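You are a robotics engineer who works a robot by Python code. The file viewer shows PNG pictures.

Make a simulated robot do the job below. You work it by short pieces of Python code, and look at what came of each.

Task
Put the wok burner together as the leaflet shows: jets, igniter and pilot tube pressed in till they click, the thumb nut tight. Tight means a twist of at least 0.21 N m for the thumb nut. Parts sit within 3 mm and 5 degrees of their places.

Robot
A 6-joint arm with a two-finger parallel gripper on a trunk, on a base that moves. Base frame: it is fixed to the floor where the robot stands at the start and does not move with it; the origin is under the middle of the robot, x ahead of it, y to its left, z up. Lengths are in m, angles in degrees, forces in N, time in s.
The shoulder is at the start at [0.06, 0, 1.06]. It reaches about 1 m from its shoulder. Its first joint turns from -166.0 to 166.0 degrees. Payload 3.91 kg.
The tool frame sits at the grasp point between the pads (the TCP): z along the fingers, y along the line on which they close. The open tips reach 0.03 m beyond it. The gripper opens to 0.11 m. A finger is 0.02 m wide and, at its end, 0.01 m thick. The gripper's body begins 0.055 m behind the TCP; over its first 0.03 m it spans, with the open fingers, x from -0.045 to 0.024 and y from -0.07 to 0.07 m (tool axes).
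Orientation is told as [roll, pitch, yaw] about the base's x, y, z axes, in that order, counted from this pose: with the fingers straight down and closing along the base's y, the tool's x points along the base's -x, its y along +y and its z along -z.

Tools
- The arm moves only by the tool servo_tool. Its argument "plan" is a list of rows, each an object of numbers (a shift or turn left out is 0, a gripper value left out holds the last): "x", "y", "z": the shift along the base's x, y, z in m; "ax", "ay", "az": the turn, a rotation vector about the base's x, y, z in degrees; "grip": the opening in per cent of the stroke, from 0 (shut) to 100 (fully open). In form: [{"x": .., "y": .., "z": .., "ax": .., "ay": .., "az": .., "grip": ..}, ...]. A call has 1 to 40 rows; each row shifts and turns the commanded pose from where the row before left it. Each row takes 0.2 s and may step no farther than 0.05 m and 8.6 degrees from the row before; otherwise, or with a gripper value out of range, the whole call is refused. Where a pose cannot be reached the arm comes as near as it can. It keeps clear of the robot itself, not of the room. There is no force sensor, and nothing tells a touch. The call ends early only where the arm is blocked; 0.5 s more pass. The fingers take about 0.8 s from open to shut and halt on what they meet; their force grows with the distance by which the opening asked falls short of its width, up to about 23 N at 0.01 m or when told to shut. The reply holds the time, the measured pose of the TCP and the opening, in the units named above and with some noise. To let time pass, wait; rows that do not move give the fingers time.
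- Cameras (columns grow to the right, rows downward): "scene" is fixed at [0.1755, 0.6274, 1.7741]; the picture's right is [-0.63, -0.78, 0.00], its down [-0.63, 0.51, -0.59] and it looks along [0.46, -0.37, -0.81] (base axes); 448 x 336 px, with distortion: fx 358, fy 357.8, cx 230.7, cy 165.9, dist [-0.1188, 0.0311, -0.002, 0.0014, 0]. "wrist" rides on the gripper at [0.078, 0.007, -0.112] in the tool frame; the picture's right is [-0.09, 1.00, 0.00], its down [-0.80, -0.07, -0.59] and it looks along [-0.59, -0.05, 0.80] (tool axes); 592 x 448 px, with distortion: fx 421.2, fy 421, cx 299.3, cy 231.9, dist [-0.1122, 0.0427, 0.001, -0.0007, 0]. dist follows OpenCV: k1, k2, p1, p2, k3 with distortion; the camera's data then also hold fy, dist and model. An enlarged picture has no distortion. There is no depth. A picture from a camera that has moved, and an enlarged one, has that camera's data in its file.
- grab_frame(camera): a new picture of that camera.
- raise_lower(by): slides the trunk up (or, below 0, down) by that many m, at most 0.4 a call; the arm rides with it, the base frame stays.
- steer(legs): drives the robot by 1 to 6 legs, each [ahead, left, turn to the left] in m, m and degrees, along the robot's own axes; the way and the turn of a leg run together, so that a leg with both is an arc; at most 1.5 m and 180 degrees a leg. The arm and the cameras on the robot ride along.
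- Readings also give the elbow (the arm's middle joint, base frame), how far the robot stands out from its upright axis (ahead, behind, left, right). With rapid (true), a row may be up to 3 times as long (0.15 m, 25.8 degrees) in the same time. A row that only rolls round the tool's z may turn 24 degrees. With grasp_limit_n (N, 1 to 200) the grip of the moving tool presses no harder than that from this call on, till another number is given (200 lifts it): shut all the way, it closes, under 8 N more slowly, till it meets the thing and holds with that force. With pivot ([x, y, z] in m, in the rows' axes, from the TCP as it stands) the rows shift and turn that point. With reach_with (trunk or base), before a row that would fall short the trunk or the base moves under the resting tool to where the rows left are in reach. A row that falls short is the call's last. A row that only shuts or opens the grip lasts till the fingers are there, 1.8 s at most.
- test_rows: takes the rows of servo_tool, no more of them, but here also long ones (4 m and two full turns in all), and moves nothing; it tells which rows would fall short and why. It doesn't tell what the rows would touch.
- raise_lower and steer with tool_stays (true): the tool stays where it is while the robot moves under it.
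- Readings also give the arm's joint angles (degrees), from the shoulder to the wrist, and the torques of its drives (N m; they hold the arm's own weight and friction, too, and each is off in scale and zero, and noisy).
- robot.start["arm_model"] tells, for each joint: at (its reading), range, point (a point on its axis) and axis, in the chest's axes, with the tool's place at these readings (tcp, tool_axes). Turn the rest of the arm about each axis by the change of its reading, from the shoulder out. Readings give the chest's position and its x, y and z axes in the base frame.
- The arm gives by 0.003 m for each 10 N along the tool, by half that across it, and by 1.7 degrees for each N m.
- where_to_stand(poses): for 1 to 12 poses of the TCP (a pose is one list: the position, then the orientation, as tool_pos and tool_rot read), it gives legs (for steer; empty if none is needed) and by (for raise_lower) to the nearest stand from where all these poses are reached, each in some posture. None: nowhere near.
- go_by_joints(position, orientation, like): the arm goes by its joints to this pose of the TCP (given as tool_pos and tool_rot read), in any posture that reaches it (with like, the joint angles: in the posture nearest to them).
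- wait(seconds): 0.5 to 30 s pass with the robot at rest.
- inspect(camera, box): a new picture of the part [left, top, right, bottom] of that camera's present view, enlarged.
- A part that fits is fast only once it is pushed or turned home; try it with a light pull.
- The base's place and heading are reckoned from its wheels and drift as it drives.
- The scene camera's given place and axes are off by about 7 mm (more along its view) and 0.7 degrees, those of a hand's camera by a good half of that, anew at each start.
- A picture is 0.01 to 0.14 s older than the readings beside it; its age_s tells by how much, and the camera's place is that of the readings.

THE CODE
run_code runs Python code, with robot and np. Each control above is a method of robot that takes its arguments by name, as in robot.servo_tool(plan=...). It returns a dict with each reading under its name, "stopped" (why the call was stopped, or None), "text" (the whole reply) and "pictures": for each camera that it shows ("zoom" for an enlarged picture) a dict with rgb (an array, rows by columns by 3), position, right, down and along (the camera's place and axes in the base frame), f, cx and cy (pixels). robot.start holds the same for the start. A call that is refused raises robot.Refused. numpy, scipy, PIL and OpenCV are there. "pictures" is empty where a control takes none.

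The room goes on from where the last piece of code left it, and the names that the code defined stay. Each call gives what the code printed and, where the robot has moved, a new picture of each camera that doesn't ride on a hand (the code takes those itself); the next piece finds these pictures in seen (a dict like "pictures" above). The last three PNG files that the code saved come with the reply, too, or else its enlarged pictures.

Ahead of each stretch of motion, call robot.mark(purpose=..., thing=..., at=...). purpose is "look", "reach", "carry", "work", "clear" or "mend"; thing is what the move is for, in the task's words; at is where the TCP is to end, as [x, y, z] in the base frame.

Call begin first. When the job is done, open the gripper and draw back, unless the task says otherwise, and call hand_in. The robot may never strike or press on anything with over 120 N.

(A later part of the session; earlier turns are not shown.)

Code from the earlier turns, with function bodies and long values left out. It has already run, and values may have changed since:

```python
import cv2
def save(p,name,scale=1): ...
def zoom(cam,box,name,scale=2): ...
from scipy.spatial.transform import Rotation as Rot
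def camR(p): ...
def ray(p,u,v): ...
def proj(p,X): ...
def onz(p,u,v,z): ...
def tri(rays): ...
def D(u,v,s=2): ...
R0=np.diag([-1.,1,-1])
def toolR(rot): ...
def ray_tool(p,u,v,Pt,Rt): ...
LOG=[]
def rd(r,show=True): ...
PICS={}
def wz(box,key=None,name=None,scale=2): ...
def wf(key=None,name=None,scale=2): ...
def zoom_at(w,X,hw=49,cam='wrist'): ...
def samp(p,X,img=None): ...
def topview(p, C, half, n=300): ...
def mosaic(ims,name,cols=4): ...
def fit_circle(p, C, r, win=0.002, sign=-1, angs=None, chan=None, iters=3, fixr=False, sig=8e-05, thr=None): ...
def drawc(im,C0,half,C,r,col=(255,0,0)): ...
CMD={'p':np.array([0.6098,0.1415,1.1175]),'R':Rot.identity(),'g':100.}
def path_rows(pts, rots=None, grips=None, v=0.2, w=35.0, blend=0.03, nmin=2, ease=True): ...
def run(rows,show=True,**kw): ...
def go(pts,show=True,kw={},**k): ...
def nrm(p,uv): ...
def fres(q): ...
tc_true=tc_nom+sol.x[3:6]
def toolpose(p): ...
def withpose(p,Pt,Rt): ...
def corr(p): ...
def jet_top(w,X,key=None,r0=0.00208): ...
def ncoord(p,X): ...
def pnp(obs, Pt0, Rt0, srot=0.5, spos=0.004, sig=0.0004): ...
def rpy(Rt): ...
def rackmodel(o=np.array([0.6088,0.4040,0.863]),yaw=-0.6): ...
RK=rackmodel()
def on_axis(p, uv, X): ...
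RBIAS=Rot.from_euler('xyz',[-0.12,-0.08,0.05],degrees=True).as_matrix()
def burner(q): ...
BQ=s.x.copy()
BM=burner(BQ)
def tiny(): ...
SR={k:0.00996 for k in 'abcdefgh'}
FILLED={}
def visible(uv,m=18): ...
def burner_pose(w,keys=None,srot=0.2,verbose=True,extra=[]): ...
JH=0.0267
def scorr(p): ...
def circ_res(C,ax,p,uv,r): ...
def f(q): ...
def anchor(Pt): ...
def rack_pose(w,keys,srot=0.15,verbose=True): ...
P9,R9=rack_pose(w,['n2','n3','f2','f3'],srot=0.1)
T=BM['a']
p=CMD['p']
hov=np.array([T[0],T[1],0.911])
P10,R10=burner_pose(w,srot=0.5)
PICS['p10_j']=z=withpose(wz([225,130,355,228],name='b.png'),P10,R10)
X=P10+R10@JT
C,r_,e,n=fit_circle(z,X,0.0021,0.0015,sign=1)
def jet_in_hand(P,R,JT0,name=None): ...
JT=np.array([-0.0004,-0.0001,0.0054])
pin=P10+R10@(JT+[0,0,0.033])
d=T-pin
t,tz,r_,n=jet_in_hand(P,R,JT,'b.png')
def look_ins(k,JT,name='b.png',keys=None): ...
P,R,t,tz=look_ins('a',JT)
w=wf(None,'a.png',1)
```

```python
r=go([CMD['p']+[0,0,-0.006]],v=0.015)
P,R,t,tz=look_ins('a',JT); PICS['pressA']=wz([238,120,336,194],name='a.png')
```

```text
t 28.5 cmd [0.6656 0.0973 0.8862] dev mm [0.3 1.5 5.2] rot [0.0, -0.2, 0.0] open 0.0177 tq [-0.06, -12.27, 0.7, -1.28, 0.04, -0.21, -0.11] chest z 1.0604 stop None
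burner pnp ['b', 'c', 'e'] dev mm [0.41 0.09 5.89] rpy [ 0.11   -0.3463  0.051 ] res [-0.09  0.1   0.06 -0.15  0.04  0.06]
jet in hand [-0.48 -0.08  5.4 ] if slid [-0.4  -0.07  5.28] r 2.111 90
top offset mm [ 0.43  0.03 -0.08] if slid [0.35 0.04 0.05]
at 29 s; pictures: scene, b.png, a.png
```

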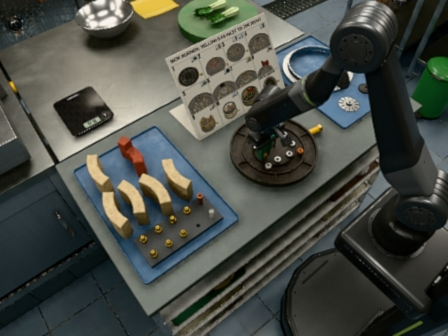

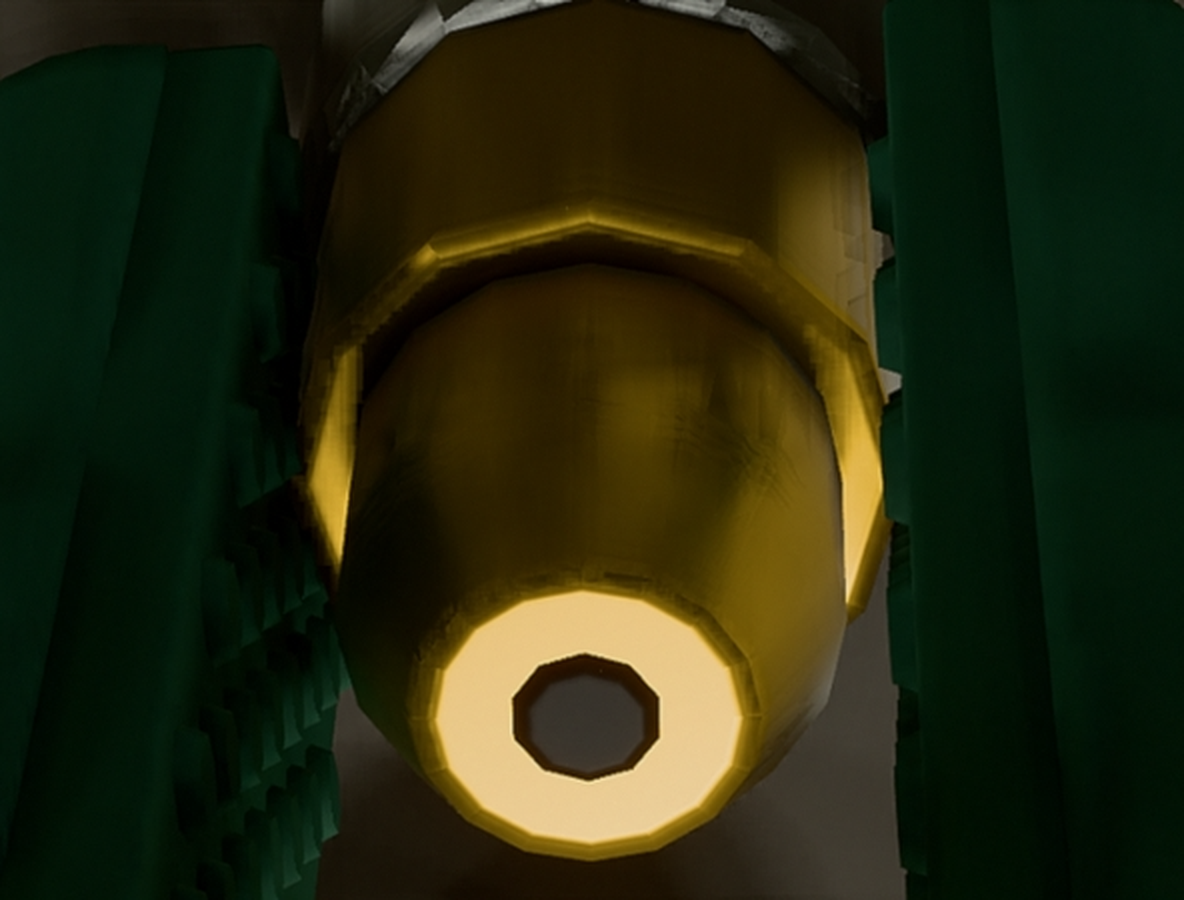

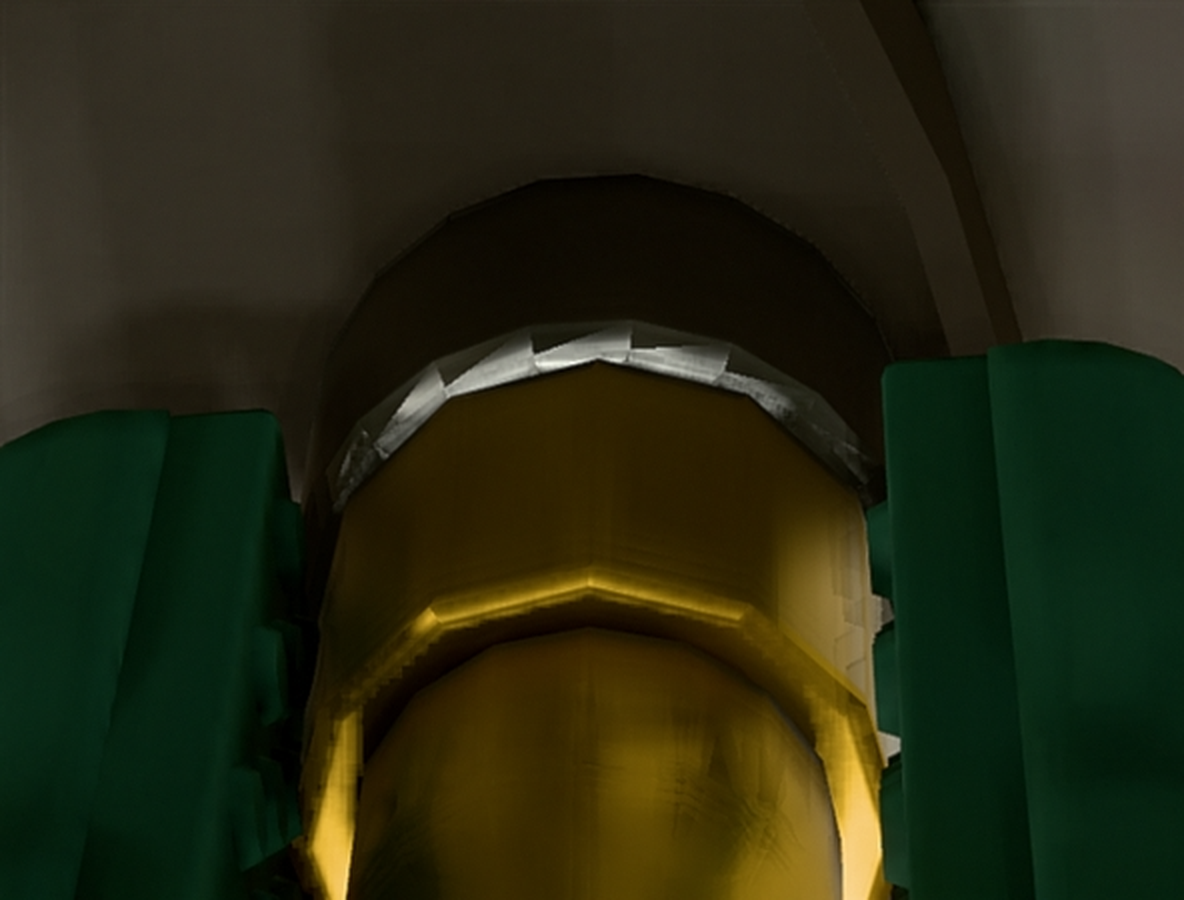

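```python
r=go([CMD['p']+[0,0,0.0059+0.0018]],v=0.02)
P,R,t,tz=look_ins('a',JT,name=None); PICS['pullA']=wz([238,120,336,194],name='a.png')
```

```text
t 29.4 cmd [0.6656 0.0973 0.8939] dev mm [ 0.3  1.5 -2.6] rot [0.0, -0.2, 0.0] open 0.0179 tq [0.02, -22.86, 0.76, -5.4, -0.55, 0.13, -0.06] chest z 1.0599 stop None
burner pnp ['b', 'c', 'e'] dev mm [ 0.41  0.07 -1.92] rpy [ 0.1184 -0.3611  0.0658] res [-0.1   0.11  0.06 -0.16  0.04  0.06]
jet in hand [-0.57 -0.08  5.4 ] if slid [-0.4  -0.06  5.13] r 2.11 90
top offset mm [ 0.53  0.   -0.19] if slid [0.35 0.03 0.08]
at 29 s; pictures: scene, a.png
```

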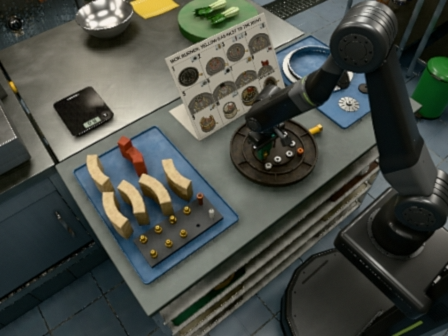

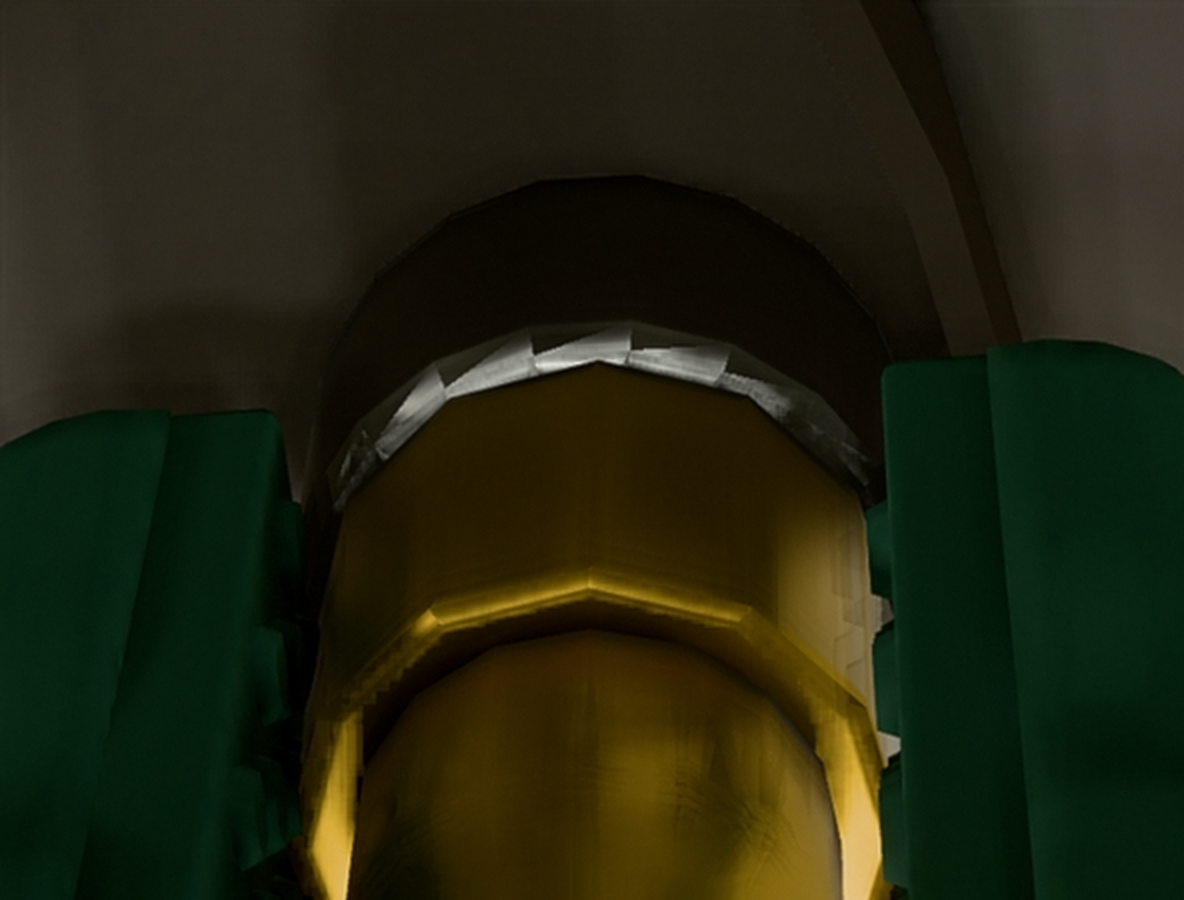

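```python
r=go([CMD['p']+[0,0,0.0013]],v=0.02)
P,R,t,tz=look_ins('a',JT,name=None); PICS['pullA2']=wz([238,120,336,194],name='a.png',scale=1)
```

```text
t 30.1 cmd [0.6656 0.0973 0.8952] dev mm [ 0.3  1.5 -3.9] rot [0.0, -0.2, 0.0] open 0.0179 tq [-0.31, -23.57, 0.81, -5.85, -0.61, 0.27, -0.07] chest z 1.0601 stop None
burner pnp ['b', 'c', 'e'] dev mm [ 0.41  0.06 -3.25] rpy [ 0.1066 -0.3647  0.05  ] res [-0.09  0.1   0.06 -0.16  0.04  0.06]
jet in hand [-0.57 -0.09  5.4 ] if slid [-0.4  -0.06  5.13] r 2.11 90
top offset mm [ 0.53 -0.01 -0.22] if slid [0.35 0.02 0.05]
at 30 s; pictures: scene, a.png
```

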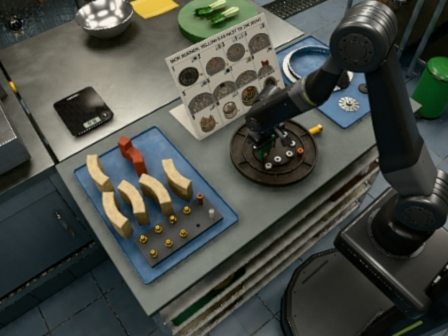

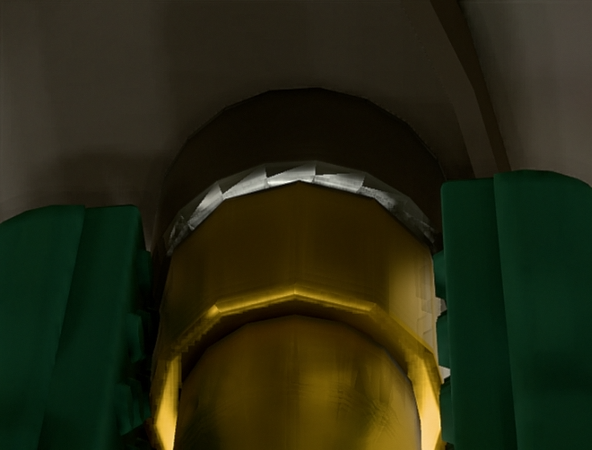

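```python
FILLED['a']=None; EMPTY={'n1'}
def dot_find(z,X,rng=0.0035):
    n=int(round(rng*1e4)); m=n+45; tv=topview(z,X,m*1e-4,2*m+1).astype(float).max(2); a=np.hypot(*np.meshgrid(np.arange(-42,43),np.arange(-42,43)))
    K=np.where(a<18,-1/(a<18).sum(),np.where((a>25)&(a<42),1/((a>25)&(a<42)).sum(),0))
    sc=cv2.filter2D(tv,-1,K)[45:-45,45:-45]; i,j=np.unravel_index(sc.argmax(),sc.shape)
    C,r_,e,nn=fit_circle(z,X+np.array([n-i,n-j,0])*1e-4,0.0021,0.0008,sign=1,iters=3)
    return C,(nn>70 and abs(r_-0.0021)<0.0002)
def rack_pose(w,target=None,srot=0.12,verbose=True,skip=()):
    wc=corr(w); obs=[]; used=[]; tn=None
    for k in RK:
        if k in skip or (len(k)>2 and k not in EMPTY): continue
        X=RK[k]-[0,0,JH] if k in EMPTY else RK[k]
        uv=proj(wc,X)[0]
        if not(14<uv[0]<578 and 14<uv[1]<278-uv[0]*0.05): continue
        z=corr(zoom_at(wc,X))
        try:
            if k in EMPTY:
                C,r_,e,n=fit_circle(z,X,0.0055 if len(k)==2 else 0.0045,0.0025,sign=1,iters=5,sig=0.00015); ok=n>75 and 0.004<r_<0.0062
            else: C,ok=dot_find(z,X)
        except Exception: continue
        if ok and np.linalg.norm(C-X)<0.004:
            obs.append((X,ncoord(z,C))); used.append(k)
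            if k==target: tn=(z,C)
    Rt0=CMD['R'].as_matrix()@RBIAS@R0
    Pt,Rt,res=pnp(obs,wc['Pt'],Rt0,srot=srot,spos=0.001)
    if verbose: print('rack pnp',used,'dev mm',np.round((Pt-CMD['p'])*1e3,2),'rpy',np.round(rpy(Rt),2),'res',np.round(np.abs(res).max()*1e3,2) if used else None)
    return Pt,Rt
def burner_pose(w,keys=None,srot=0.25,verbose=True,half=None):
    wc=corr(w); obs=[]; used=[]
    for k in (keys or 'abcdefgh'):
        if k in FILLED and len(k)>1: continue
        X=BM[k]+[0,0,JH] if k in FILLED else BM[k]
        if FILLED.get(k) is not None: X=FILLED[k]
        uv=proj(wc,X)[0]
        if not visible(uv,10 if k in FILLED else 16): continue
        z=corr(zoom_at(wc,X))
        try:
            if k in FILLED: C,ok=dot_find(z,X)
            elif k==half:
                C,r_,e,n=fit_circle(z,X,SR[k],0.0025,iters=5,angs=np.arange(108,253,2.),fixr=True); ok=n>50
            else:
                C,r_,e,n=fit_circle(z,X,SR[k],0.0025,iters=5); ok=n>62 and abs(r_-SR[k])<0.0003
        except Exception as ex: ok=False
        if ok and np.linalg.norm(C-X)<0.0045: obs.append((X,ncoord(z,C))); used.append(k)
    Rt0=CMD['R'].as_matrix()@RBIAS2@R0
    Pt,Rt,res=pnp(obs,wc['Pt'],Rt0,srot=srot,spos=0.0015)
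    if verbose: print('burner pnp',used,'dev mm',np.round((Pt-CMD['p'])*1e3,2),'rpy',np.round(rpy(Rt),2),'res',np.round(res*1e3,1))
    return Pt,Rt
RBIAS2=Rot.from_euler('xyz',[0.15,-0.25,0.03],degrees=True).as_matrix()
STUD=np.array([BQ[0],BQ[1],0.931])
def seg_dist(a,b,c):
    a,b,c=[np.array(x[:2]) for x in (a,b,c)]; t=np.clip((c-a)@(b-a)/((b-a)@(b-a)),0,1); return np.linalg.norm(a+t*(b-a)-c)
def to_rack(k,hz=0.902,openg=32):
    p=CMD['p'].copy(); X=RK[k]
    zc=0.985 if seg_dist(p,X,STUD)<0.05 else 0.955
    robot.mark(purpose='clear',thing='jet',at=[float(p[0]),float(p[1]),zc])
    run([{'grip':openg}]+path_rows([p+[0,0,0.03]],v=0.1,nmin=2),show=False) if False else None
    return zc
def leave_and_reach(k,thing='jet',hz=0.902,openg=32,zc=None,prev='jet'):
    p=CMD['p'].copy(); X=RK[k]
    zc=zc or (0.99 if seg_dist(p,X,STUD)<0.05 else 0.96)
    robot.mark(purpose='clear',thing=prev,at=[float(x) for x in p])
    run([{'grip':openg}],show=False)
    robot.mark(purpose='reach',thing=thing,at=[float(X[0]),float(X[1]),0.868])
    r=go([[p[0],p[1],zc],[X[0],X[1],zc],[X[0],X[1],hz]],v=0.19,blend=[0.03,0.03])
    return r
r=leave_and_reach('n2')
w=wf(None,'a.png',1); P,R=rack_pose(w)
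z=zoom('scene',[245,122,305,167],'b.png')
```

```text
t 34.6 cmd [0.6093 0.454  0.902 ] dev mm [-0.1  2.  -1.7] rot [0.0, -0.1, 0.0] open 0.0345 tq [0.94, -26.45, 0.72, -7.65, -0.77, -0.09, -0.18] chest z 1.0594 stop None
rack pnp ['n1', 'n2', 'n3', 'n4', 'f4'] dev mm [-0.28  0.99 -1.07] rpy [-0.01 -0.33 -0.01] res 0.41
at 35 s; pictures: scene, a.png, b.png
```

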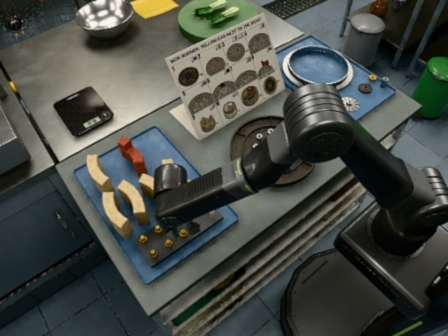

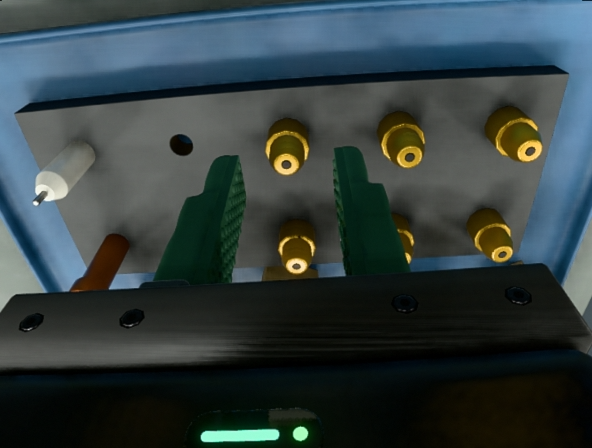

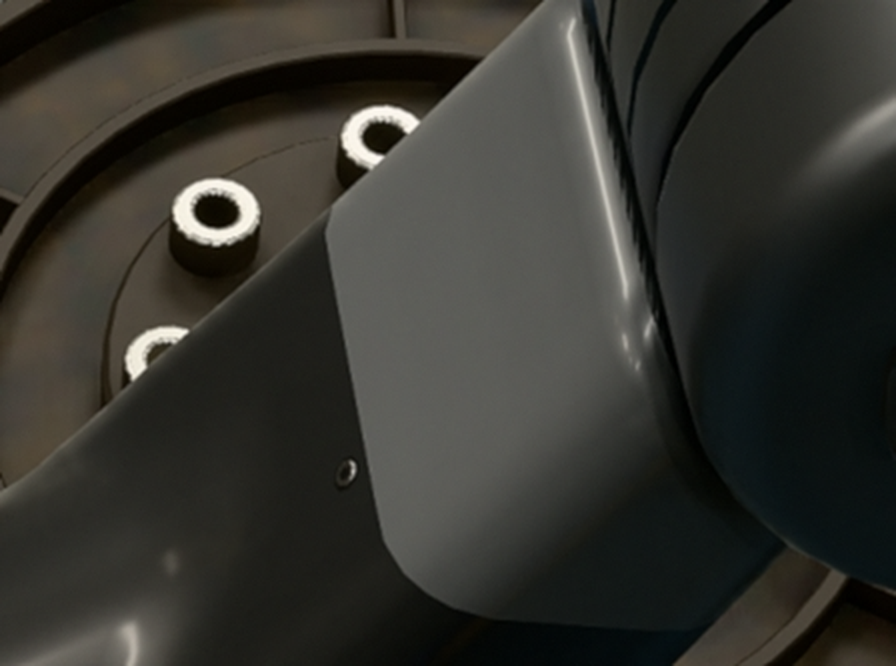

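```python
def grasp_jet(k,P):
    anchor(P); tgt=np.r_[RK[k][:2],0.8685]
    run(path_rows([[tgt[0],tgt[1],0.888],tgt],v=0.06,blend=0.008)+[{'grip':0}])
    w=wf(); P,R=rack_pose(w,skip=(k,))
    z=withpose(wz([238,150,336,224]),P,R); C,ok=dot_find(z,RK[k]); JT=R.T@(C-P)
    print('JT',np.round(JT*1e3,2),ok,'jet off hole',np.round((C-RK[k])*1e3,2))
    assert ok and 0.016<LOG[-1]['opening']<0.0195
    anchor(P); return JT,C
def slow_then(pts,lift,v0=0.03,**k):
    # slow straight first part, then the flowing rest
    n=int(np.ceil(np.linalg.norm(lift)/v0/0.2)); wgt=np.r_[0.5,np.ones(n-1)]; wgt/=wgt.sum()
    rows=[dict(x=float(lift[0]*(1 if i==0 else 0)),y=float(lift[1]*(1 if i==0 else 0)),z=float(lift[2]*a)) for i,a in enumerate(wgt)]
    p0=CMD['p'].copy(); CMD['p']=p0+lift; rows+=path_rows(pts,**k); CMD['p']=p0
    return rows
def carry_jet(k,s,JT,C,thing='jet',H=JH,hover=0.016):
    p=CMD['p'].copy(); T=BM[s]; seat=T[2]+H+JT[2]
    lift=np.r_[(RK[k]-C)[:2]*0.7,0.018]
    zc=0.995 if seg_dist(p,T,STUD)<0.05 else 0.96
    robot.mark(purpose='carry',thing=thing,at=[float(T[0]),float(T[1]),float(seat)])
    q=p+lift; hov=np.array([T[0]+JT[0],T[1]-JT[1],seat+hover])
    run(slow_then([[q[0],q[1],zc],[hov[0],hov[1],zc],hov],lift,v=0.18,blend=[0.03,0.03])); EMPTY.add(k)
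def look_hover(s,JT,name='b.png'):
    w=wf(None,'a.png',1); P,R=burner_pose(w,half=s); t,tz,r_,n=jet_in_hand(P,R,JT,None)
    off=P+R@(t+[0,0,0.033])-BM[s]; h=(P+R@(t+[0,0,JH]))[2]-BM[s][2]
    print('in hand',np.round(t*1e3,2),n,'pin off',np.round(off[:2]*1e3,2),'above seat',round(h*1e3,2))
    assert n>70 and np.linalg.norm(t-JT)<0.0008
    anchor(P); return t,off,h
JT,C=grasp_jet('n2',P)
carry_jet('n2','h',JT,C)
JT,off,h=look_hover('h',JT)
```

```text
t 36.5 cmd [0.6093 0.454  0.8685] dev mm [1.1 1.  1.1] rot [-0.1, 0.0, 0.0] open 0.0177 tq [0.72, -27.24, 0.68, -7.46, -0.79, -0.04, -0.12] chest z 1.0594 stop None
rack pnp ['n1', 'n3', 'n4'] dev mm [ 0.58  0.06 -0.08] rpy [-0.09 -0.11  0.07] res 0.46
JT [ 0.4  -0.08  5.42] True jet off hole [ 0.19 -0.03  0.  ]
t 40.9 cmd [0.7117 0.0893 0.9081] dev mm [ 3.2  0.4 -0.1] rot [-0.1, -0.1, 0.0] open 0.0177 tq [0.28, -22.4, 0.79, -6.86, -0.69, -0.06, -0.06] chest z 1.0598 stop None
burner pnp ['a', 'e', 'f', 'h'] dev mm [ 1.25 -0.86  0.89] rpy [ 0.13 -0.49  0.07] res [ 0.1 -0.2  0.   0.1  0.1 -0.2 -0.2  0.2]
in hand [ 0.38 -0.08  5.42] 90 pin off [ 1.61 -0.78] above seat 16.89
at 41 s; pictures: scene, a.png
```

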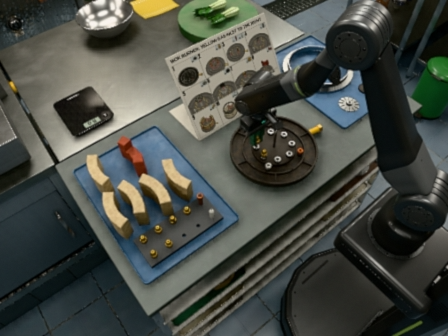

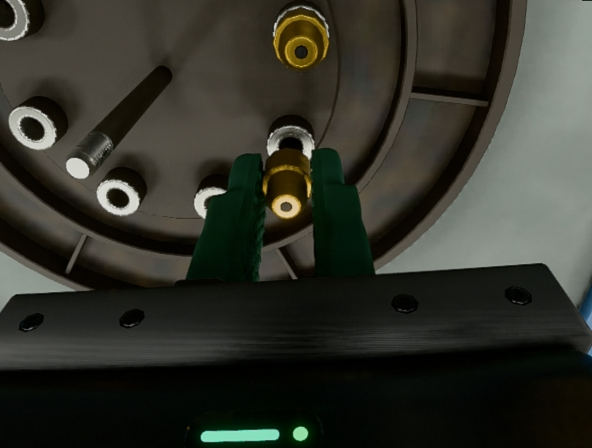

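```python
def enter(s,JT,off,h,to=0.005):
    p=CMD['p'].copy(); d=np.r_[-off[:2],0]
    run(path_rows([p+d+[0,0,-0.003],p+d+[0,0,to-h]],v=0.02,blend=0.001))
    w=wf(); P,R=burner_pose(w,keys=[x for x in 'abcdefgh' if x!=s]); t,tz,r_,n=jet_in_hand(P,R,JT,None)
    off=P+R@(t+[0,0,0.033])-BM[s]; h=(P+R@(t+[0,0,JH]))[2]-BM[s][2]
    print('in hand',np.round(t*1e3,2),n,'pin off',np.round(off[:2]*1e3,2),'above seat',round(h*1e3,2))
    wz([228,120,346,224],name='b.png',scale=1)
    return P,t,off,h
P,t,off,h=enter('h',JT,off,h)
```

```text
t 42.4 cmd [0.7113 0.0893 0.8971] dev mm [0.3 2.5 0.7] rot [-0.1, -0.2, 0.0] open 0.0177 tq [-0.4, -21.6, 0.73, -5.17, -0.48, 0.3, -0.1] chest z 1.0598 stop None
burner pnp ['a', 'f'] dev mm [-0.51  0.51  0.03] rpy [ 0.15 -0.29  0.16] res [-0. -0.  0.  0.]
in hand [ 0.38 -0.08  5.42] 90 pin off [-0.64  0.52] above seat 5.03
at 42 s; pictures: scene, b.png
```

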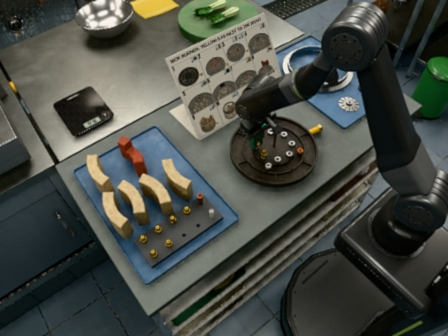

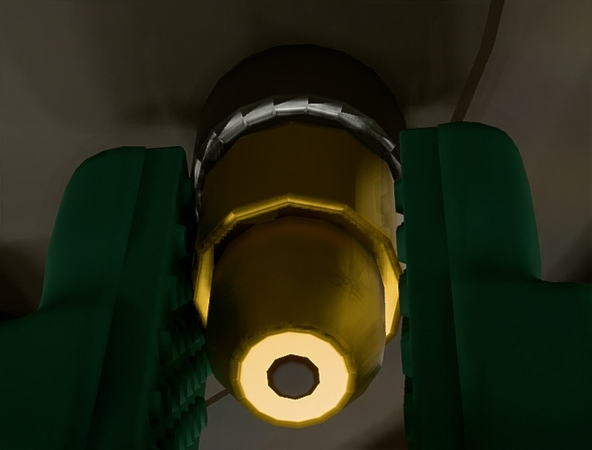

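```python
def press_pull(s,P,t,off,h,depth=0.0075,pull=0.003,thing='jet'):
    anchor(P); p=CMD['p'].copy(); d=np.r_[-off[:2]*0.6,0]
    robot.mark(purpose='work',thing=thing,at=[float(BM[s][0]),float(BM[s][1]),float(p[2]-h)])
    r=run(path_rows([p+d+[0,0,-h-depth]],v=0.02)); tq1=r['joint torques']
    w=wf(); keys=[x for x in 'abcdefgh' if x!=s]; P1,R1=burner_pose(w,keys=keys)
    t1,tz1,r_,n=jet_in_hand(P1,R1,t,None); top1=P1+R1@tz1-BM[s]-[0,0,JH]
    print('pressed: slid',np.round((tz1-t)*1e3,2),'top off',np.round(top1*1e3,2))
    r=run(path_rows([[CMD['p'][0],CMD['p'][1],P1[2]+pull]],v=0.025))
    w=wf(); P2,R2=burner_pose(w,keys=keys)
    t2,tz2,r_,n=jet_in_hand(P2,R2,t,None); top2=P2+R2@tz2-BM[s]-[0,0,JH]
    print('pulled: slid',np.round((tz2-t)*1e3,2),'top off',np.round(top2*1e3,2),'rise mm',round((top2-top1)[2]*1e3,2))
    wz([228,120,346,224],name='b.png',scale=1)
    ok=abs(top2[2])<0.0008 and (top2-top1)[2]<0.0005
    if ok: FILLED[s]=None
    print('HOLDS' if ok else 'NOT SURE'); return ok
ok=press_pull('h',P,t,off,h)
```

```text
t 43.8 cmd [0.7112 0.0895 0.8846] dev mm [1.9 0.5 7.1] rot [-0.1, -0.2, 0.0] open 0.0177 tq [0.09, -12.02, 0.66, -1.19, 0.15, -0.13, -0.15] chest z 1.0601 stop None
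burner pnp ['a', 'f'] dev mm [0.04 0.02 7.87] rpy [ 0.18 -0.29  0.25] res [-0. -0.  0.  0.]
pressed: slid [-0.    0.03 -0.9 ] top off [-0.39  0.17  1.27]
t 45.2 cmd [0.7112 0.0895 0.8955] dev mm [ 0.2  0.9 -0.3] rot [-0.1, -0.2, 0.0] open 0.0177 tq [0.08, -21.88, 0.7, -6.16, -0.58, 0.17, -0.12] chest z 1.0597 stop None
burner pnp ['a', 'f'] dev mm [-0.55  0.12  0.9 ] rpy [ 0.2  -0.26  0.19] res [-0. -0.  0.  0.]
pulled: slid [-0.    0.04 -0.9 ] top off [-0.98  0.29  5.17] rise mm 3.9
NOT SURE
at 45 s; pictures: scene, b.png
```

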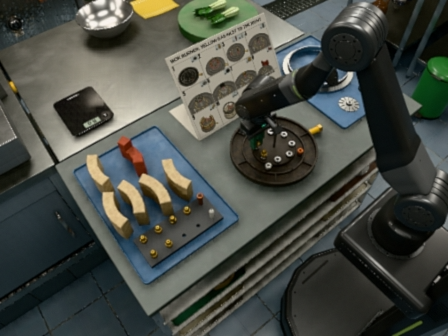

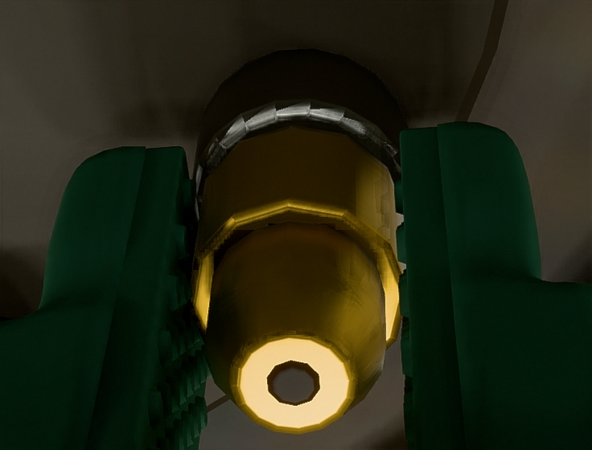

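```python
w=wf(None,'a.png',2); wc=corr(w)
def stud_top(z,X):
    C,r_,e,n=fit_circle(z,X,0.0027,0.0016,sign=-1,iters=4); return C,r_,n
feat={}
z=corr(zoom_at(wc,STUD)); C,r_,n=stud_top(z,STUD); print(C,r_,n); feat['stud']=ncoord(z,C)
ims=[drawc(topview(z,STUD,0.008),STUD,0.008,C,r_)]
z5=PICS['p5_stud']; C5,r5,n5=stud_top(z5,STUD); print('p5',C5,r5,n5); ims.append(drawc(topview(z5,STUD,0.008),STUD,0.008,C5,r5))
for k in 'efh':
    z=corr(zoom_at(wc,BM[k])); angs=np.arange(112,249,2.) if k=='h' else None
    C,r_,e,n=fit_circle(z,BM[k],SR[k],0.0025,iters=5,angs=angs,fixr=True); print(k,C,n); feat[k]=ncoord(z,C); ims.append(drawc(topview(z,BM[k],0.015),BM[k],0.015,C,r_))
X=BM['a']+[0,0,JH]; z=corr(zoom_at(wc,X)); C,ok=dot_find(z,X); feat['a']=ncoord(z,C); ims.append(drawc(topview(z,X,0.015),X,0.015,C,0.0021))
mosaic(ims,'b.png',3)
for keys in (['e','f','h'],['e','f','h','a'],['e','f','h','a','stud']):
    obs=[({'stud':STUD,'a':BM['a']+[0,0,JH]}.get(k,BM.get(k)),feat[k]) for k in keys]
    P,R,res=pnp(obs,wc['Pt'],RBIAS2@R0,srot=0.4); print(keys,P,rpy(R),res*1e3)
    tt=np.array([0.38e-3,-0.04e-3,4.52e-3]); print('   top off',(P+R@tt-BM['h']-[0,0,JH])*1e3)
```

```text
[0.6783 0.039  0.931 ] 0.0030215675112974676 90
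p5 [0.6785 0.0388 0.931 ] 0.0029825008864271243 89
e [ 0.6911 -0.0203  0.86  ] 55
f [0.7292 0.0062 0.86  ] 80
h [0.7106 0.0899 0.86  ] 57
['e', 'f', 'h'] [0.711  0.0896 0.8962] [ 0.1432 -0.1765  0.0074] [ 0.0276  0.0793 -0.0821 -0.1012  0.0444  0.0103]
   top off [-0.6108  0.3305  4.9157]
['e', 'f', 'h', 'a'] [0.7106 0.0895 0.8966] [ 0.3687 -0.3938  0.1567] [-0.0144  0.1971  0.0085 -0.3995 -0.012   0.2621  0.0127 -0.1049]
   top off [-1.0284  0.2512  5.3924]
['e', 'f', 'h', 'a', 'stud'] [0.7107 0.0896 0.8963] [ 0.2084 -0.1604  0.1805] [ 0.1706 -0.2103 -0.3328  0.0037  0.1419  1.1795 -0.2489 -0.6275  0.1395  0.1755]
   top off [-0.888   0.3061  5.04  ]
at 45 s; pictures: a.png, b.png
```

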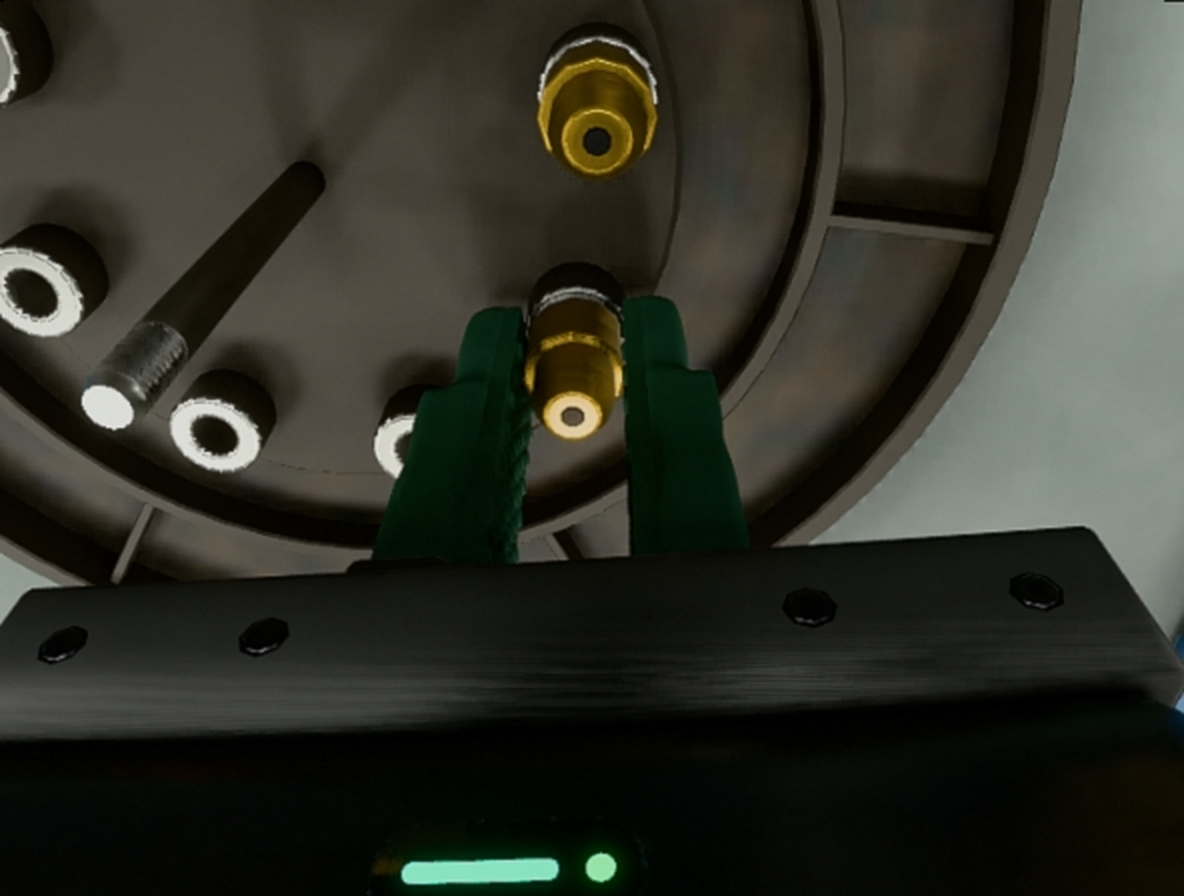

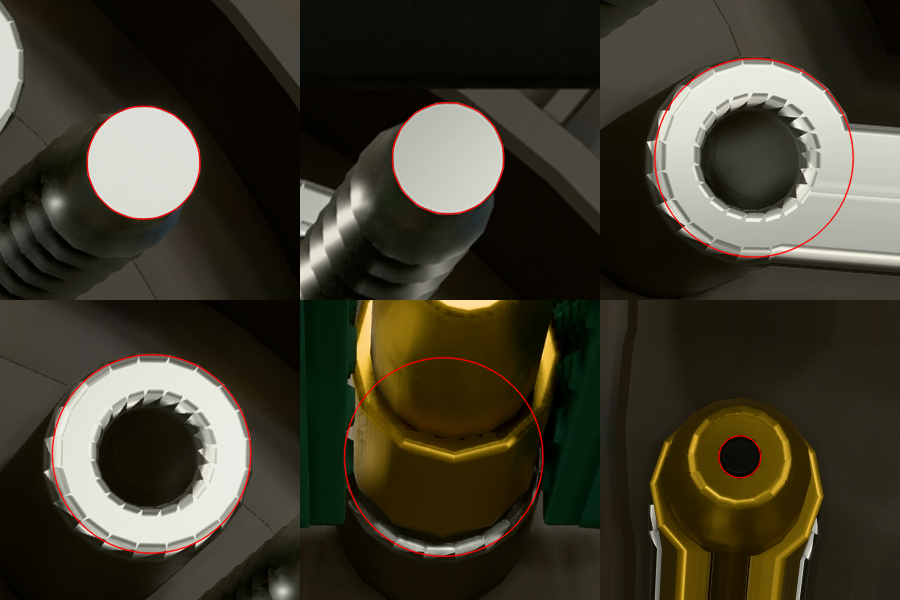

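```python
for i in range(4):
    tt,tz,r_,n=jet_in_hand(P,R,JT,None); print(tt*1e3,tz*1e3,r_*1e3,n)
z=withpose(wz([238,150,336,224],name='b.png'),P,R)
C,r_,e,n=fit_circle(z,P+R@tt,0.0048,0.0006,sign=-1); print('flat top radius now',r_*1e3,n)
for key,PP,RR in (('p10_j',P10,R10),('p9_j',P9,R9)):
    z=PICS[key]; C,r_,e,n=fit_circle(z,PP+RR@np.array([-0.00036,-0.0001,0.0054]),0.0048,0.0006,sign=-1); print(key,r_*1e3,n)
```

```text
[-0.2094 -0.1218  5.418 ] [ 0.3755 -0.0375  4.5131] 2.1103054081975463 90
[-0.2099 -0.1224  5.418 ] [ 0.3755 -0.038   4.5123] 2.1106819843180924 90
[-0.2094 -0.1229  5.418 ] [ 0.3755 -0.0386  4.5131] 2.110273156942263 90
[-0.21   -0.1231  5.418 ] [ 0.3755 -0.0388  4.5122] 2.111055317307574 90
flat top radius now 4.343754447409771 90
p10_j 4.575060903084091 59
p9_j 4.55548725186103 73
at 45 s; pictures: b.png
```

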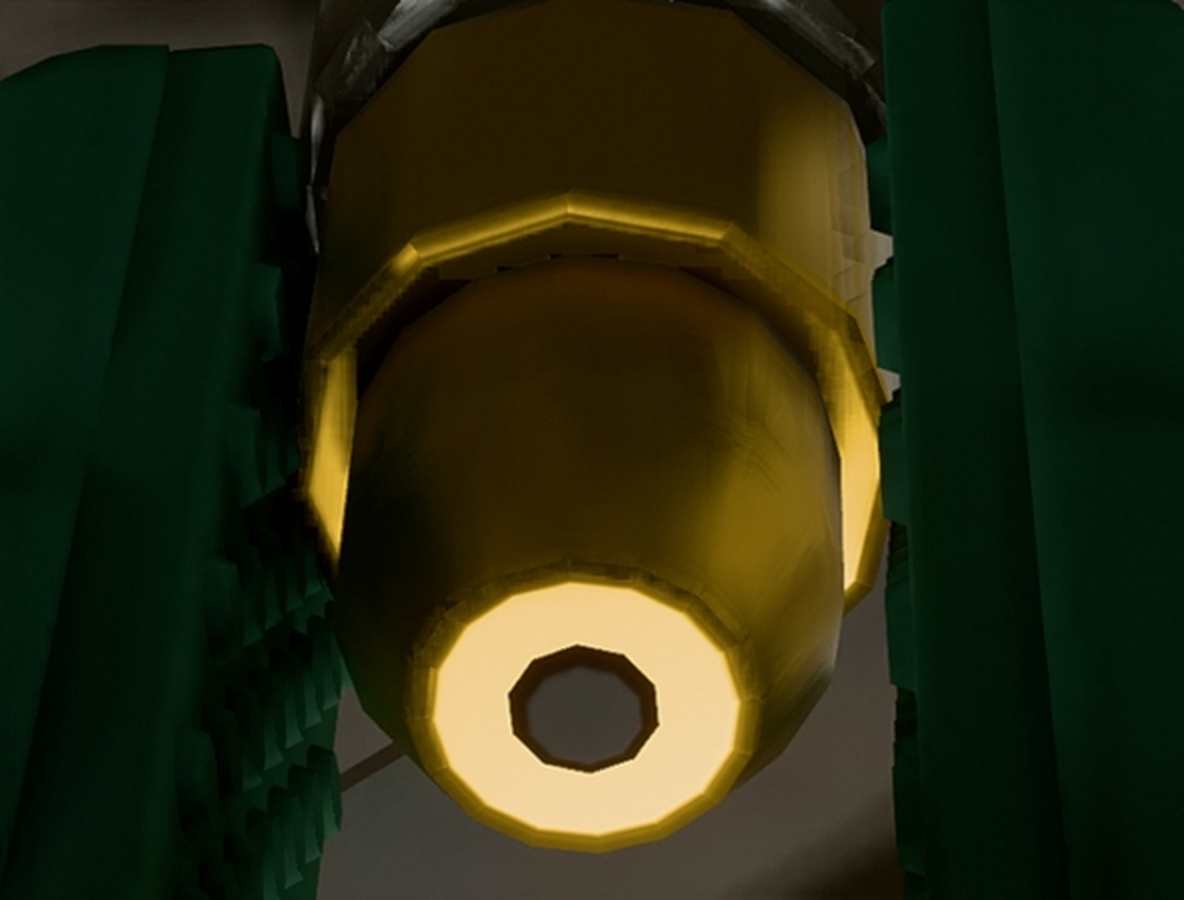

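```python
JT=tt.copy()
for k in 'abcdefgh': pass
XB=np.array([0.0004,0,0])   # seated jets stand this far from the fitted socket centres
FILLED['a']=BM['a']+XB+[0,0,JH]
P,R=burner_pose(w); anchor(P)
off=P+R@(JT+[0,0,0.033])-BM['h']-XB; print(off*1e3)
robot.mark(purpose='mend',thing='jet',at=[float(BM['h'][0]),float(BM['h'][1]),0.892])
p=CMD['p'].copy()
r=go([p+[-off[0],-off[1],0.009]],v=0.025)
def look_hover(s,JT,half=True):
    w=wf(None,'a.png',1); P,R=burner_pose(w,half=s if half else None,keys=None if half else [x for x in 'abcdefgh' if x!=s]); t,tz,r_,n=jet_in_hand(P,R,JT,None)
    off=P+R@(t+[0,0,0.033])-BM[s]-XB; h=(P+R@(t+[0,0,JH]))[2]-BM[s][2]
    print('in hand',np.round(t*1e3,2),round(r_*1e3,3),n,'pin off',np.round(off[:2]*1e3,2),'above seat',round(h*1e3,2))
    assert n>70 and np.linalg.norm(t-JT)<0.0008
    return P,t,off,h
P,JT,off,h=look_hover('h',JT)
```

```text
burner pnp ['a', 'f'] dev mm [-0.11 -0.    0.68] rpy [ 0.23 -0.21  0.03] res [-0.  0.  0. -0.]
[-0.2348  0.2174 -2.2518]
t 46.3 cmd [0.7113 0.0892 0.9052] dev mm [1.6 2.1 0. ] rot [-0.2, 0.0, 0.1] open 0.0177 tq [0.44, -22.7, 0.68, -6.55, -0.75, 0.0, -0.08] chest z 1.0597 stop None
burner pnp ['a', 'e', 'f', 'h'] dev mm [ 0.72  0.66 -1.07] rpy [ 0.04 -0.09 -0.  ] res [-0.   0.2  0.  -0.1 -0.1  0.3  0.1 -0.4]
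in hand [-0.21 -0.12  5.42] 2.112 90 pin off [0.64 0.54] above seat 11.97
at 46 s; pictures: scene, a.png
```

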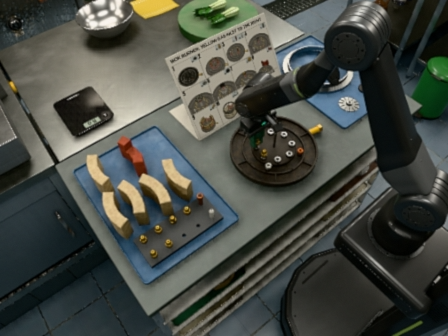

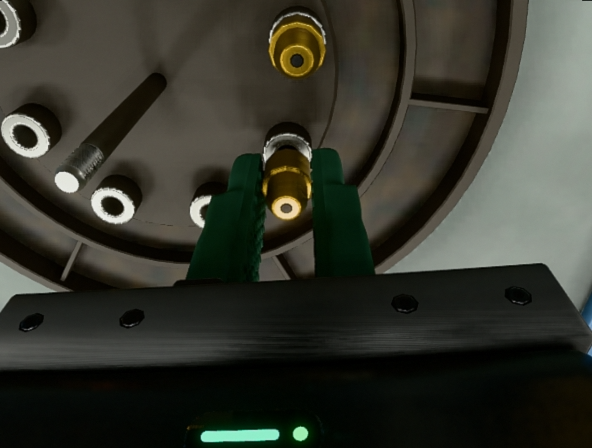

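```python
def state(s,t,label):
    w=wf(); keys=[x for x in 'abcdefgh' if x!=s]; P,R=burner_pose(w,keys=keys,verbose=True)
    t1,tz1,r_,n=jet_in_hand(P,R,t,None); home=BM[s]+XB+[0,0,JH]
    print(label,'in hand',np.round(t1*1e3,2),'r',round(r_*1e3,3),'top off',np.round((P+R@t1-home)*1e3,2),'| if slid',np.round((tz1-t)[2]*1e3,2),np.round((P+R@tz1-home)*1e3,2))
    return P,R,t1,tz1
def press(s,P,t,off,h,depth=0.0075,thing='jet'):
    anchor(P); p=CMD['p'].copy(); d=np.r_[-off[:2]*0.7,0]
    robot.mark(purpose='work',thing=thing,at=[float(BM[s][0]),float(BM[s][1]),float(p[2]-h)])
    pts=[p+d+[0,0,-0.002],p+d+[0,0,-h-depth]] if h>0.008 else [p+d+[0,0,-h-depth]]
    run(path_rows(pts,v=0.022,blend=0.001))
    return state(s,t,'pressed')
def weak_pull(s,P1,t1,lim=2.5,up=0.004):
    run(path_rows([[CMD['p'][0],CMD['p'][1],P1[2]]],v=0.04),show=False)
    run([{'grip':0}]+path_rows([CMD['p']+[0,0,up]],v=0.015),grasp_limit_n=lim)
    P2,R2,t2,tz2=state(s,t1,'pulled')
    wz([228,120,346,224],name='b.png',scale=1)
    top=(P2+R2@tz2-BM[s]-[0,0,JH])[2]; print('hand rose',round((P2-P1)[2]*1e3,2),'jet slid down in hand',round((tz2-t1)[2]*1e3,2))
    return P2,R2,t2,tz2
P1,R1,t1,tz1=press('h',P,JT,off,h)
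P2,R2,t2,tz2=weak_pull('h',P1,t1)
```

```text
t 47.9 cmd [0.7116 0.0895 0.8846] dev mm [1.6 1.3 7.7] rot [0.0, -0.2, 0.1] open 0.0177 tq [1.2, -12.63, 0.78, -0.45, -0.08, 0.16, -0.19] chest z 1.0597 stop None
burner pnp ['a', 'f'] dev mm [ 0.05 -0.21  7.62] rpy [ 0.21 -0.24  0.09] res [-0.  0.  0. -0.]
pressed in hand [-0.21 -0.11  5.42] r 2.111 top off [ 0.21 -0.04  0.12] | if slid -0.0 [ 0.21 -0.04  0.13]
t 50.0 cmd [0.7116 0.0895 0.8963] dev mm [-0.2  0.2 -0.8] rot [0.0, -0.1, 0.1] open 0.019 tq [1.2, -23.84, 0.7, -7.17, -0.97, 0.01, -0.05] chest z 1.0611 stop None
burner pnp ['a', 'f'] dev mm [ 0.   -0.3  -0.52] rpy [ 0.19 -0.22  0.02] res [-0.  0.  0. -0.]
pulled in hand [1.97 0.24 5.41] r 2.05 top off [-2.02  0.21  3.6 ] | if slid 3.46 [ 0.18 -0.1   0.14]
hand rose 3.48 jet slid down in hand 3.46
at 50 s; pictures: scene, b.png
```

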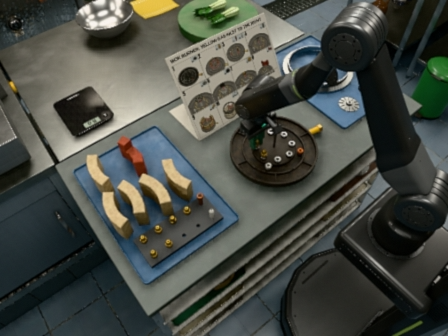

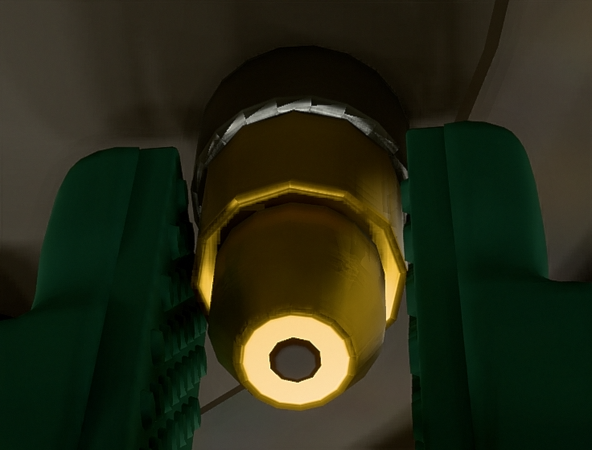

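```python
FILLED['h']=BM['h']+XB+[0,0,JH]
def leave_and_reach(k,thing='jet',hz=0.902,openg=32,zc=None,prev='jet',zg=0.868):
    p=CMD['p'].copy(); X=RK[k]
    zc=zc or (0.99 if seg_dist(p,X,STUD)<0.05 else 0.96)
    robot.mark(purpose='clear',thing=prev,at=[float(x) for x in p])
    run([{'grip':openg}],show=False,grasp_limit_n=200)
    robot.mark(purpose='reach',thing=thing,at=[float(X[0]),float(X[1]),zg])
    return go([[p[0],p[1],zc],[X[0],X[1],zc],[X[0],X[1],hz]],v=0.19,blend=[0.03,0.03])
def grasp_jet(k,P):
    dev=P-CMD['p']; anchor(P-0.25*dev); tgt=np.r_[RK[k][:2],0.8685]
    run(path_rows([[tgt[0],tgt[1],0.888],tgt],v=0.06,blend=0.008)+[{'grip':0}])
    w=wf(); P,R=rack_pose(w,skip=(k,))
    z=withpose(wz([238,150,336,224]),P,R); C,ok=dot_find(z,RK[k]); JT=R.T@(C-P)
    # depth along the ray from the dot's size
    t,tz,r_,n=jet_in_hand(P,R,JT,None); JT2=tc_true+(t-tc_true)*0.0021105/r_
    print('JT',np.round(JT*1e3,2),'by size',np.round(JT2*1e3,2),ok,'jet off hole',np.round((C-RK[k])*1e3,2))
    assert ok and 0.016<LOG[-1]['opening']<0.0195
    anchor(P); return JT,C
def carry_jet(k,s,JT,C,thing='jet',H=JH,hover=0.015):
    p=CMD['p'].copy(); T=BM[s]+XB; seat=T[2]+H+JT[2]
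    lift=np.r_[(RK[k]-C)[:2]*0.7,0.018]
    zc=0.995 if seg_dist(p,T,STUD)<0.05 else 0.96
    robot.mark(purpose='carry',thing=thing,at=[float(T[0]),float(T[1]),float(seat)])
    q=p+lift; hov=np.array([T[0]+JT[0]-0.0005,T[1]-JT[1]+0.0007,seat+hover])
    run(slow_then([[q[0],q[1],zc],[hov[0],hov[1],zc],hov],lift,v=0.18,blend=[0.03,0.03])); EMPTY.add(k)
def fetch(k,s):
    leave_and_reach(k)
    w=wf(); P,R=rack_pose(w); assert np.linalg.norm((P-CMD['p'])[:2])<0.005
    JT,C=grasp_jet(k,P); carry_jet(k,s,JT,C)
    return look_hover(s,JT)
P,JT,off,h=fetch('n3','g')
```

```text
t 54.3 cmd [0.6098 0.504  0.902 ] dev mm [-0.6  1.  -0.4] rot [-0.1, -0.1, -0.1] open 0.0344 tq [1.58, -28.46, 0.73, -8.23, -0.79, -0.06, -0.18] chest z 1.0594 stop None
rack pnp ['n1', 'n2', 'n3', 'n4'] dev mm [-1.45  0.76 -0.2 ] rpy [-0.13 -0.12  0.07] res 0.35
t 56.3 cmd [0.6098 0.504  0.8685] dev mm [-0.4  0.3 -0.7] rot [-0.2, 0.0, -0.1] open 0.0179 tq [0.73, -28.68, 0.69, -8.04, -0.84, -0.08, -0.16] chest z 1.0594 stop None
rack pnp ['n1', 'n2', 'n4'] dev mm [-0.16 -0.27 -0.45] rpy [-0.17 -0.11  0.06] res 0.3
JT [-0.29 -0.08  5.05] by size [-0.59 -0.13  5.5 ] True jet off hole [ 0.14 -0.37  0.  ]
t 61.0 cmd [0.7372 0.0524 0.9068] dev mm [-0.1  1.1  1.2] rot [-0.2, 0.0, -0.1] open 0.0179 tq [0.53, -23.52, 0.68, -7.12, -0.78, -0.06, -0.1] chest z 1.0607 stop None
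burner pnp ['e', 'f', 'g', 'h'] dev mm [ 1.   -0.68  0.35] rpy [ 0.22 -0.13  0.1 ] res [-0.1 -0.2  0.1  0.3  0.2 -0.2 -0.2  0.1]
in hand [-0.33 -0.08  5.05] 2.104 90 pin off [0.62 0.17] above seat 15.35
at 61 s; pictures: scene, a.png
```

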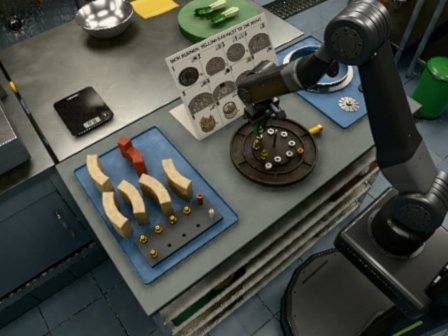

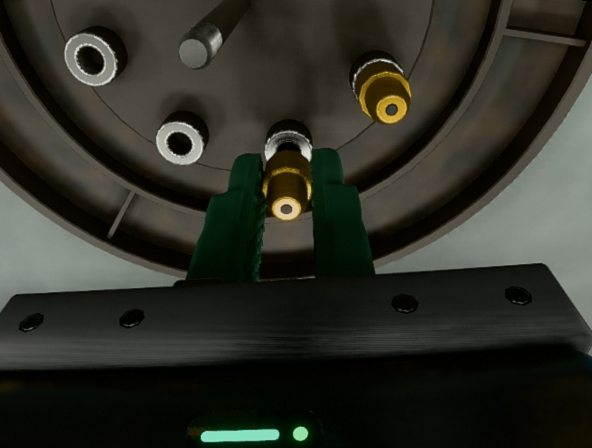

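```python
def seat_jet(s,P,JT,off,h):
    if np.linalg.norm(off[:2])>0.0013:
        anchor(P); p=CMD['p'].copy(); d=np.r_[-off[:2]*0.75,0]
        run(path_rows([p+d+[0,0,-0.003],p+d+[0,0,0.008-h]],v=0.02,blend=0.001))
        P,JT,off,h=look_hover(s,JT,half=False)
        assert np.linalg.norm(off[:2])<0.0016
    P1,R1,t1,tz1=press(s,P,JT,off,h)
    top=P1+R1@t1-BM[s]-XB-[0,0,JH]
    assert abs(top[2])<0.001,'not at the seat'
    P2,R2,t2,tz2=weak_pull(s,P1,t1,lim=3.0)
    top2=P2+R2@tz2-BM[s]-XB-[0,0,JH]
    ok=abs(top2[2]-top[2])<0.0006 and (P2-P1)[2]>0.0015
    if ok: FILLED[s]=BM[s]+XB+[0,0,JH]
    print('HOLDS' if ok else 'NOT SURE'); return ok
ok=seat_jet('g',P,JT,off,h)
```

```text
t 62.8 cmd [0.7377 0.0516 0.8843] dev mm [-0.3  2.6  7.7] rot [-0.1, -0.1, 0.0] open 0.0179 tq [1.94, -13.97, 0.71, -2.08, -0.23, -0.5, -0.16] chest z 1.0606 stop None
burner pnp ['e', 'f', 'h'] dev mm [-0.31 -0.09  7.65] rpy [ 0.18 -0.27  0.11] res [-0.1 -0.2  0.4  0.2 -0.1 -0. ]
pressed in hand [-0.53 -0.11  5.05] r 2.11 top off [ 0.02 -0.19  0.15] | if slid -0.31 [-0.19 -0.17  0.46]
t 65.1 cmd [0.7377 0.0516 0.8959] dev mm [2.3 0.7 1.1] rot [0.1, 0.3, 0.1] open 0.0187 tq [1.73, -24.48, 0.72, -7.23, -1.15, 0.07, -0.08] chest z 1.0593 stop None
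burner pnp ['e', 'f', 'h'] dev mm [ 0.29 -0.18  0.38] rpy [ 0.22 -0.16  0.01] res [-0.2 -0.1  0.5  0.1 -0.1  0. ]
pulled in hand [2.83 0.34 5.05] r 2.034 top off [-2.76  0.16  4.53] | if slid 5.39 [ 0.62 -0.3  -0.86]
hand rose 4.38 jet slid down in hand 5.39
NOT SURE
at 65 s; pictures: scene, b.png
```

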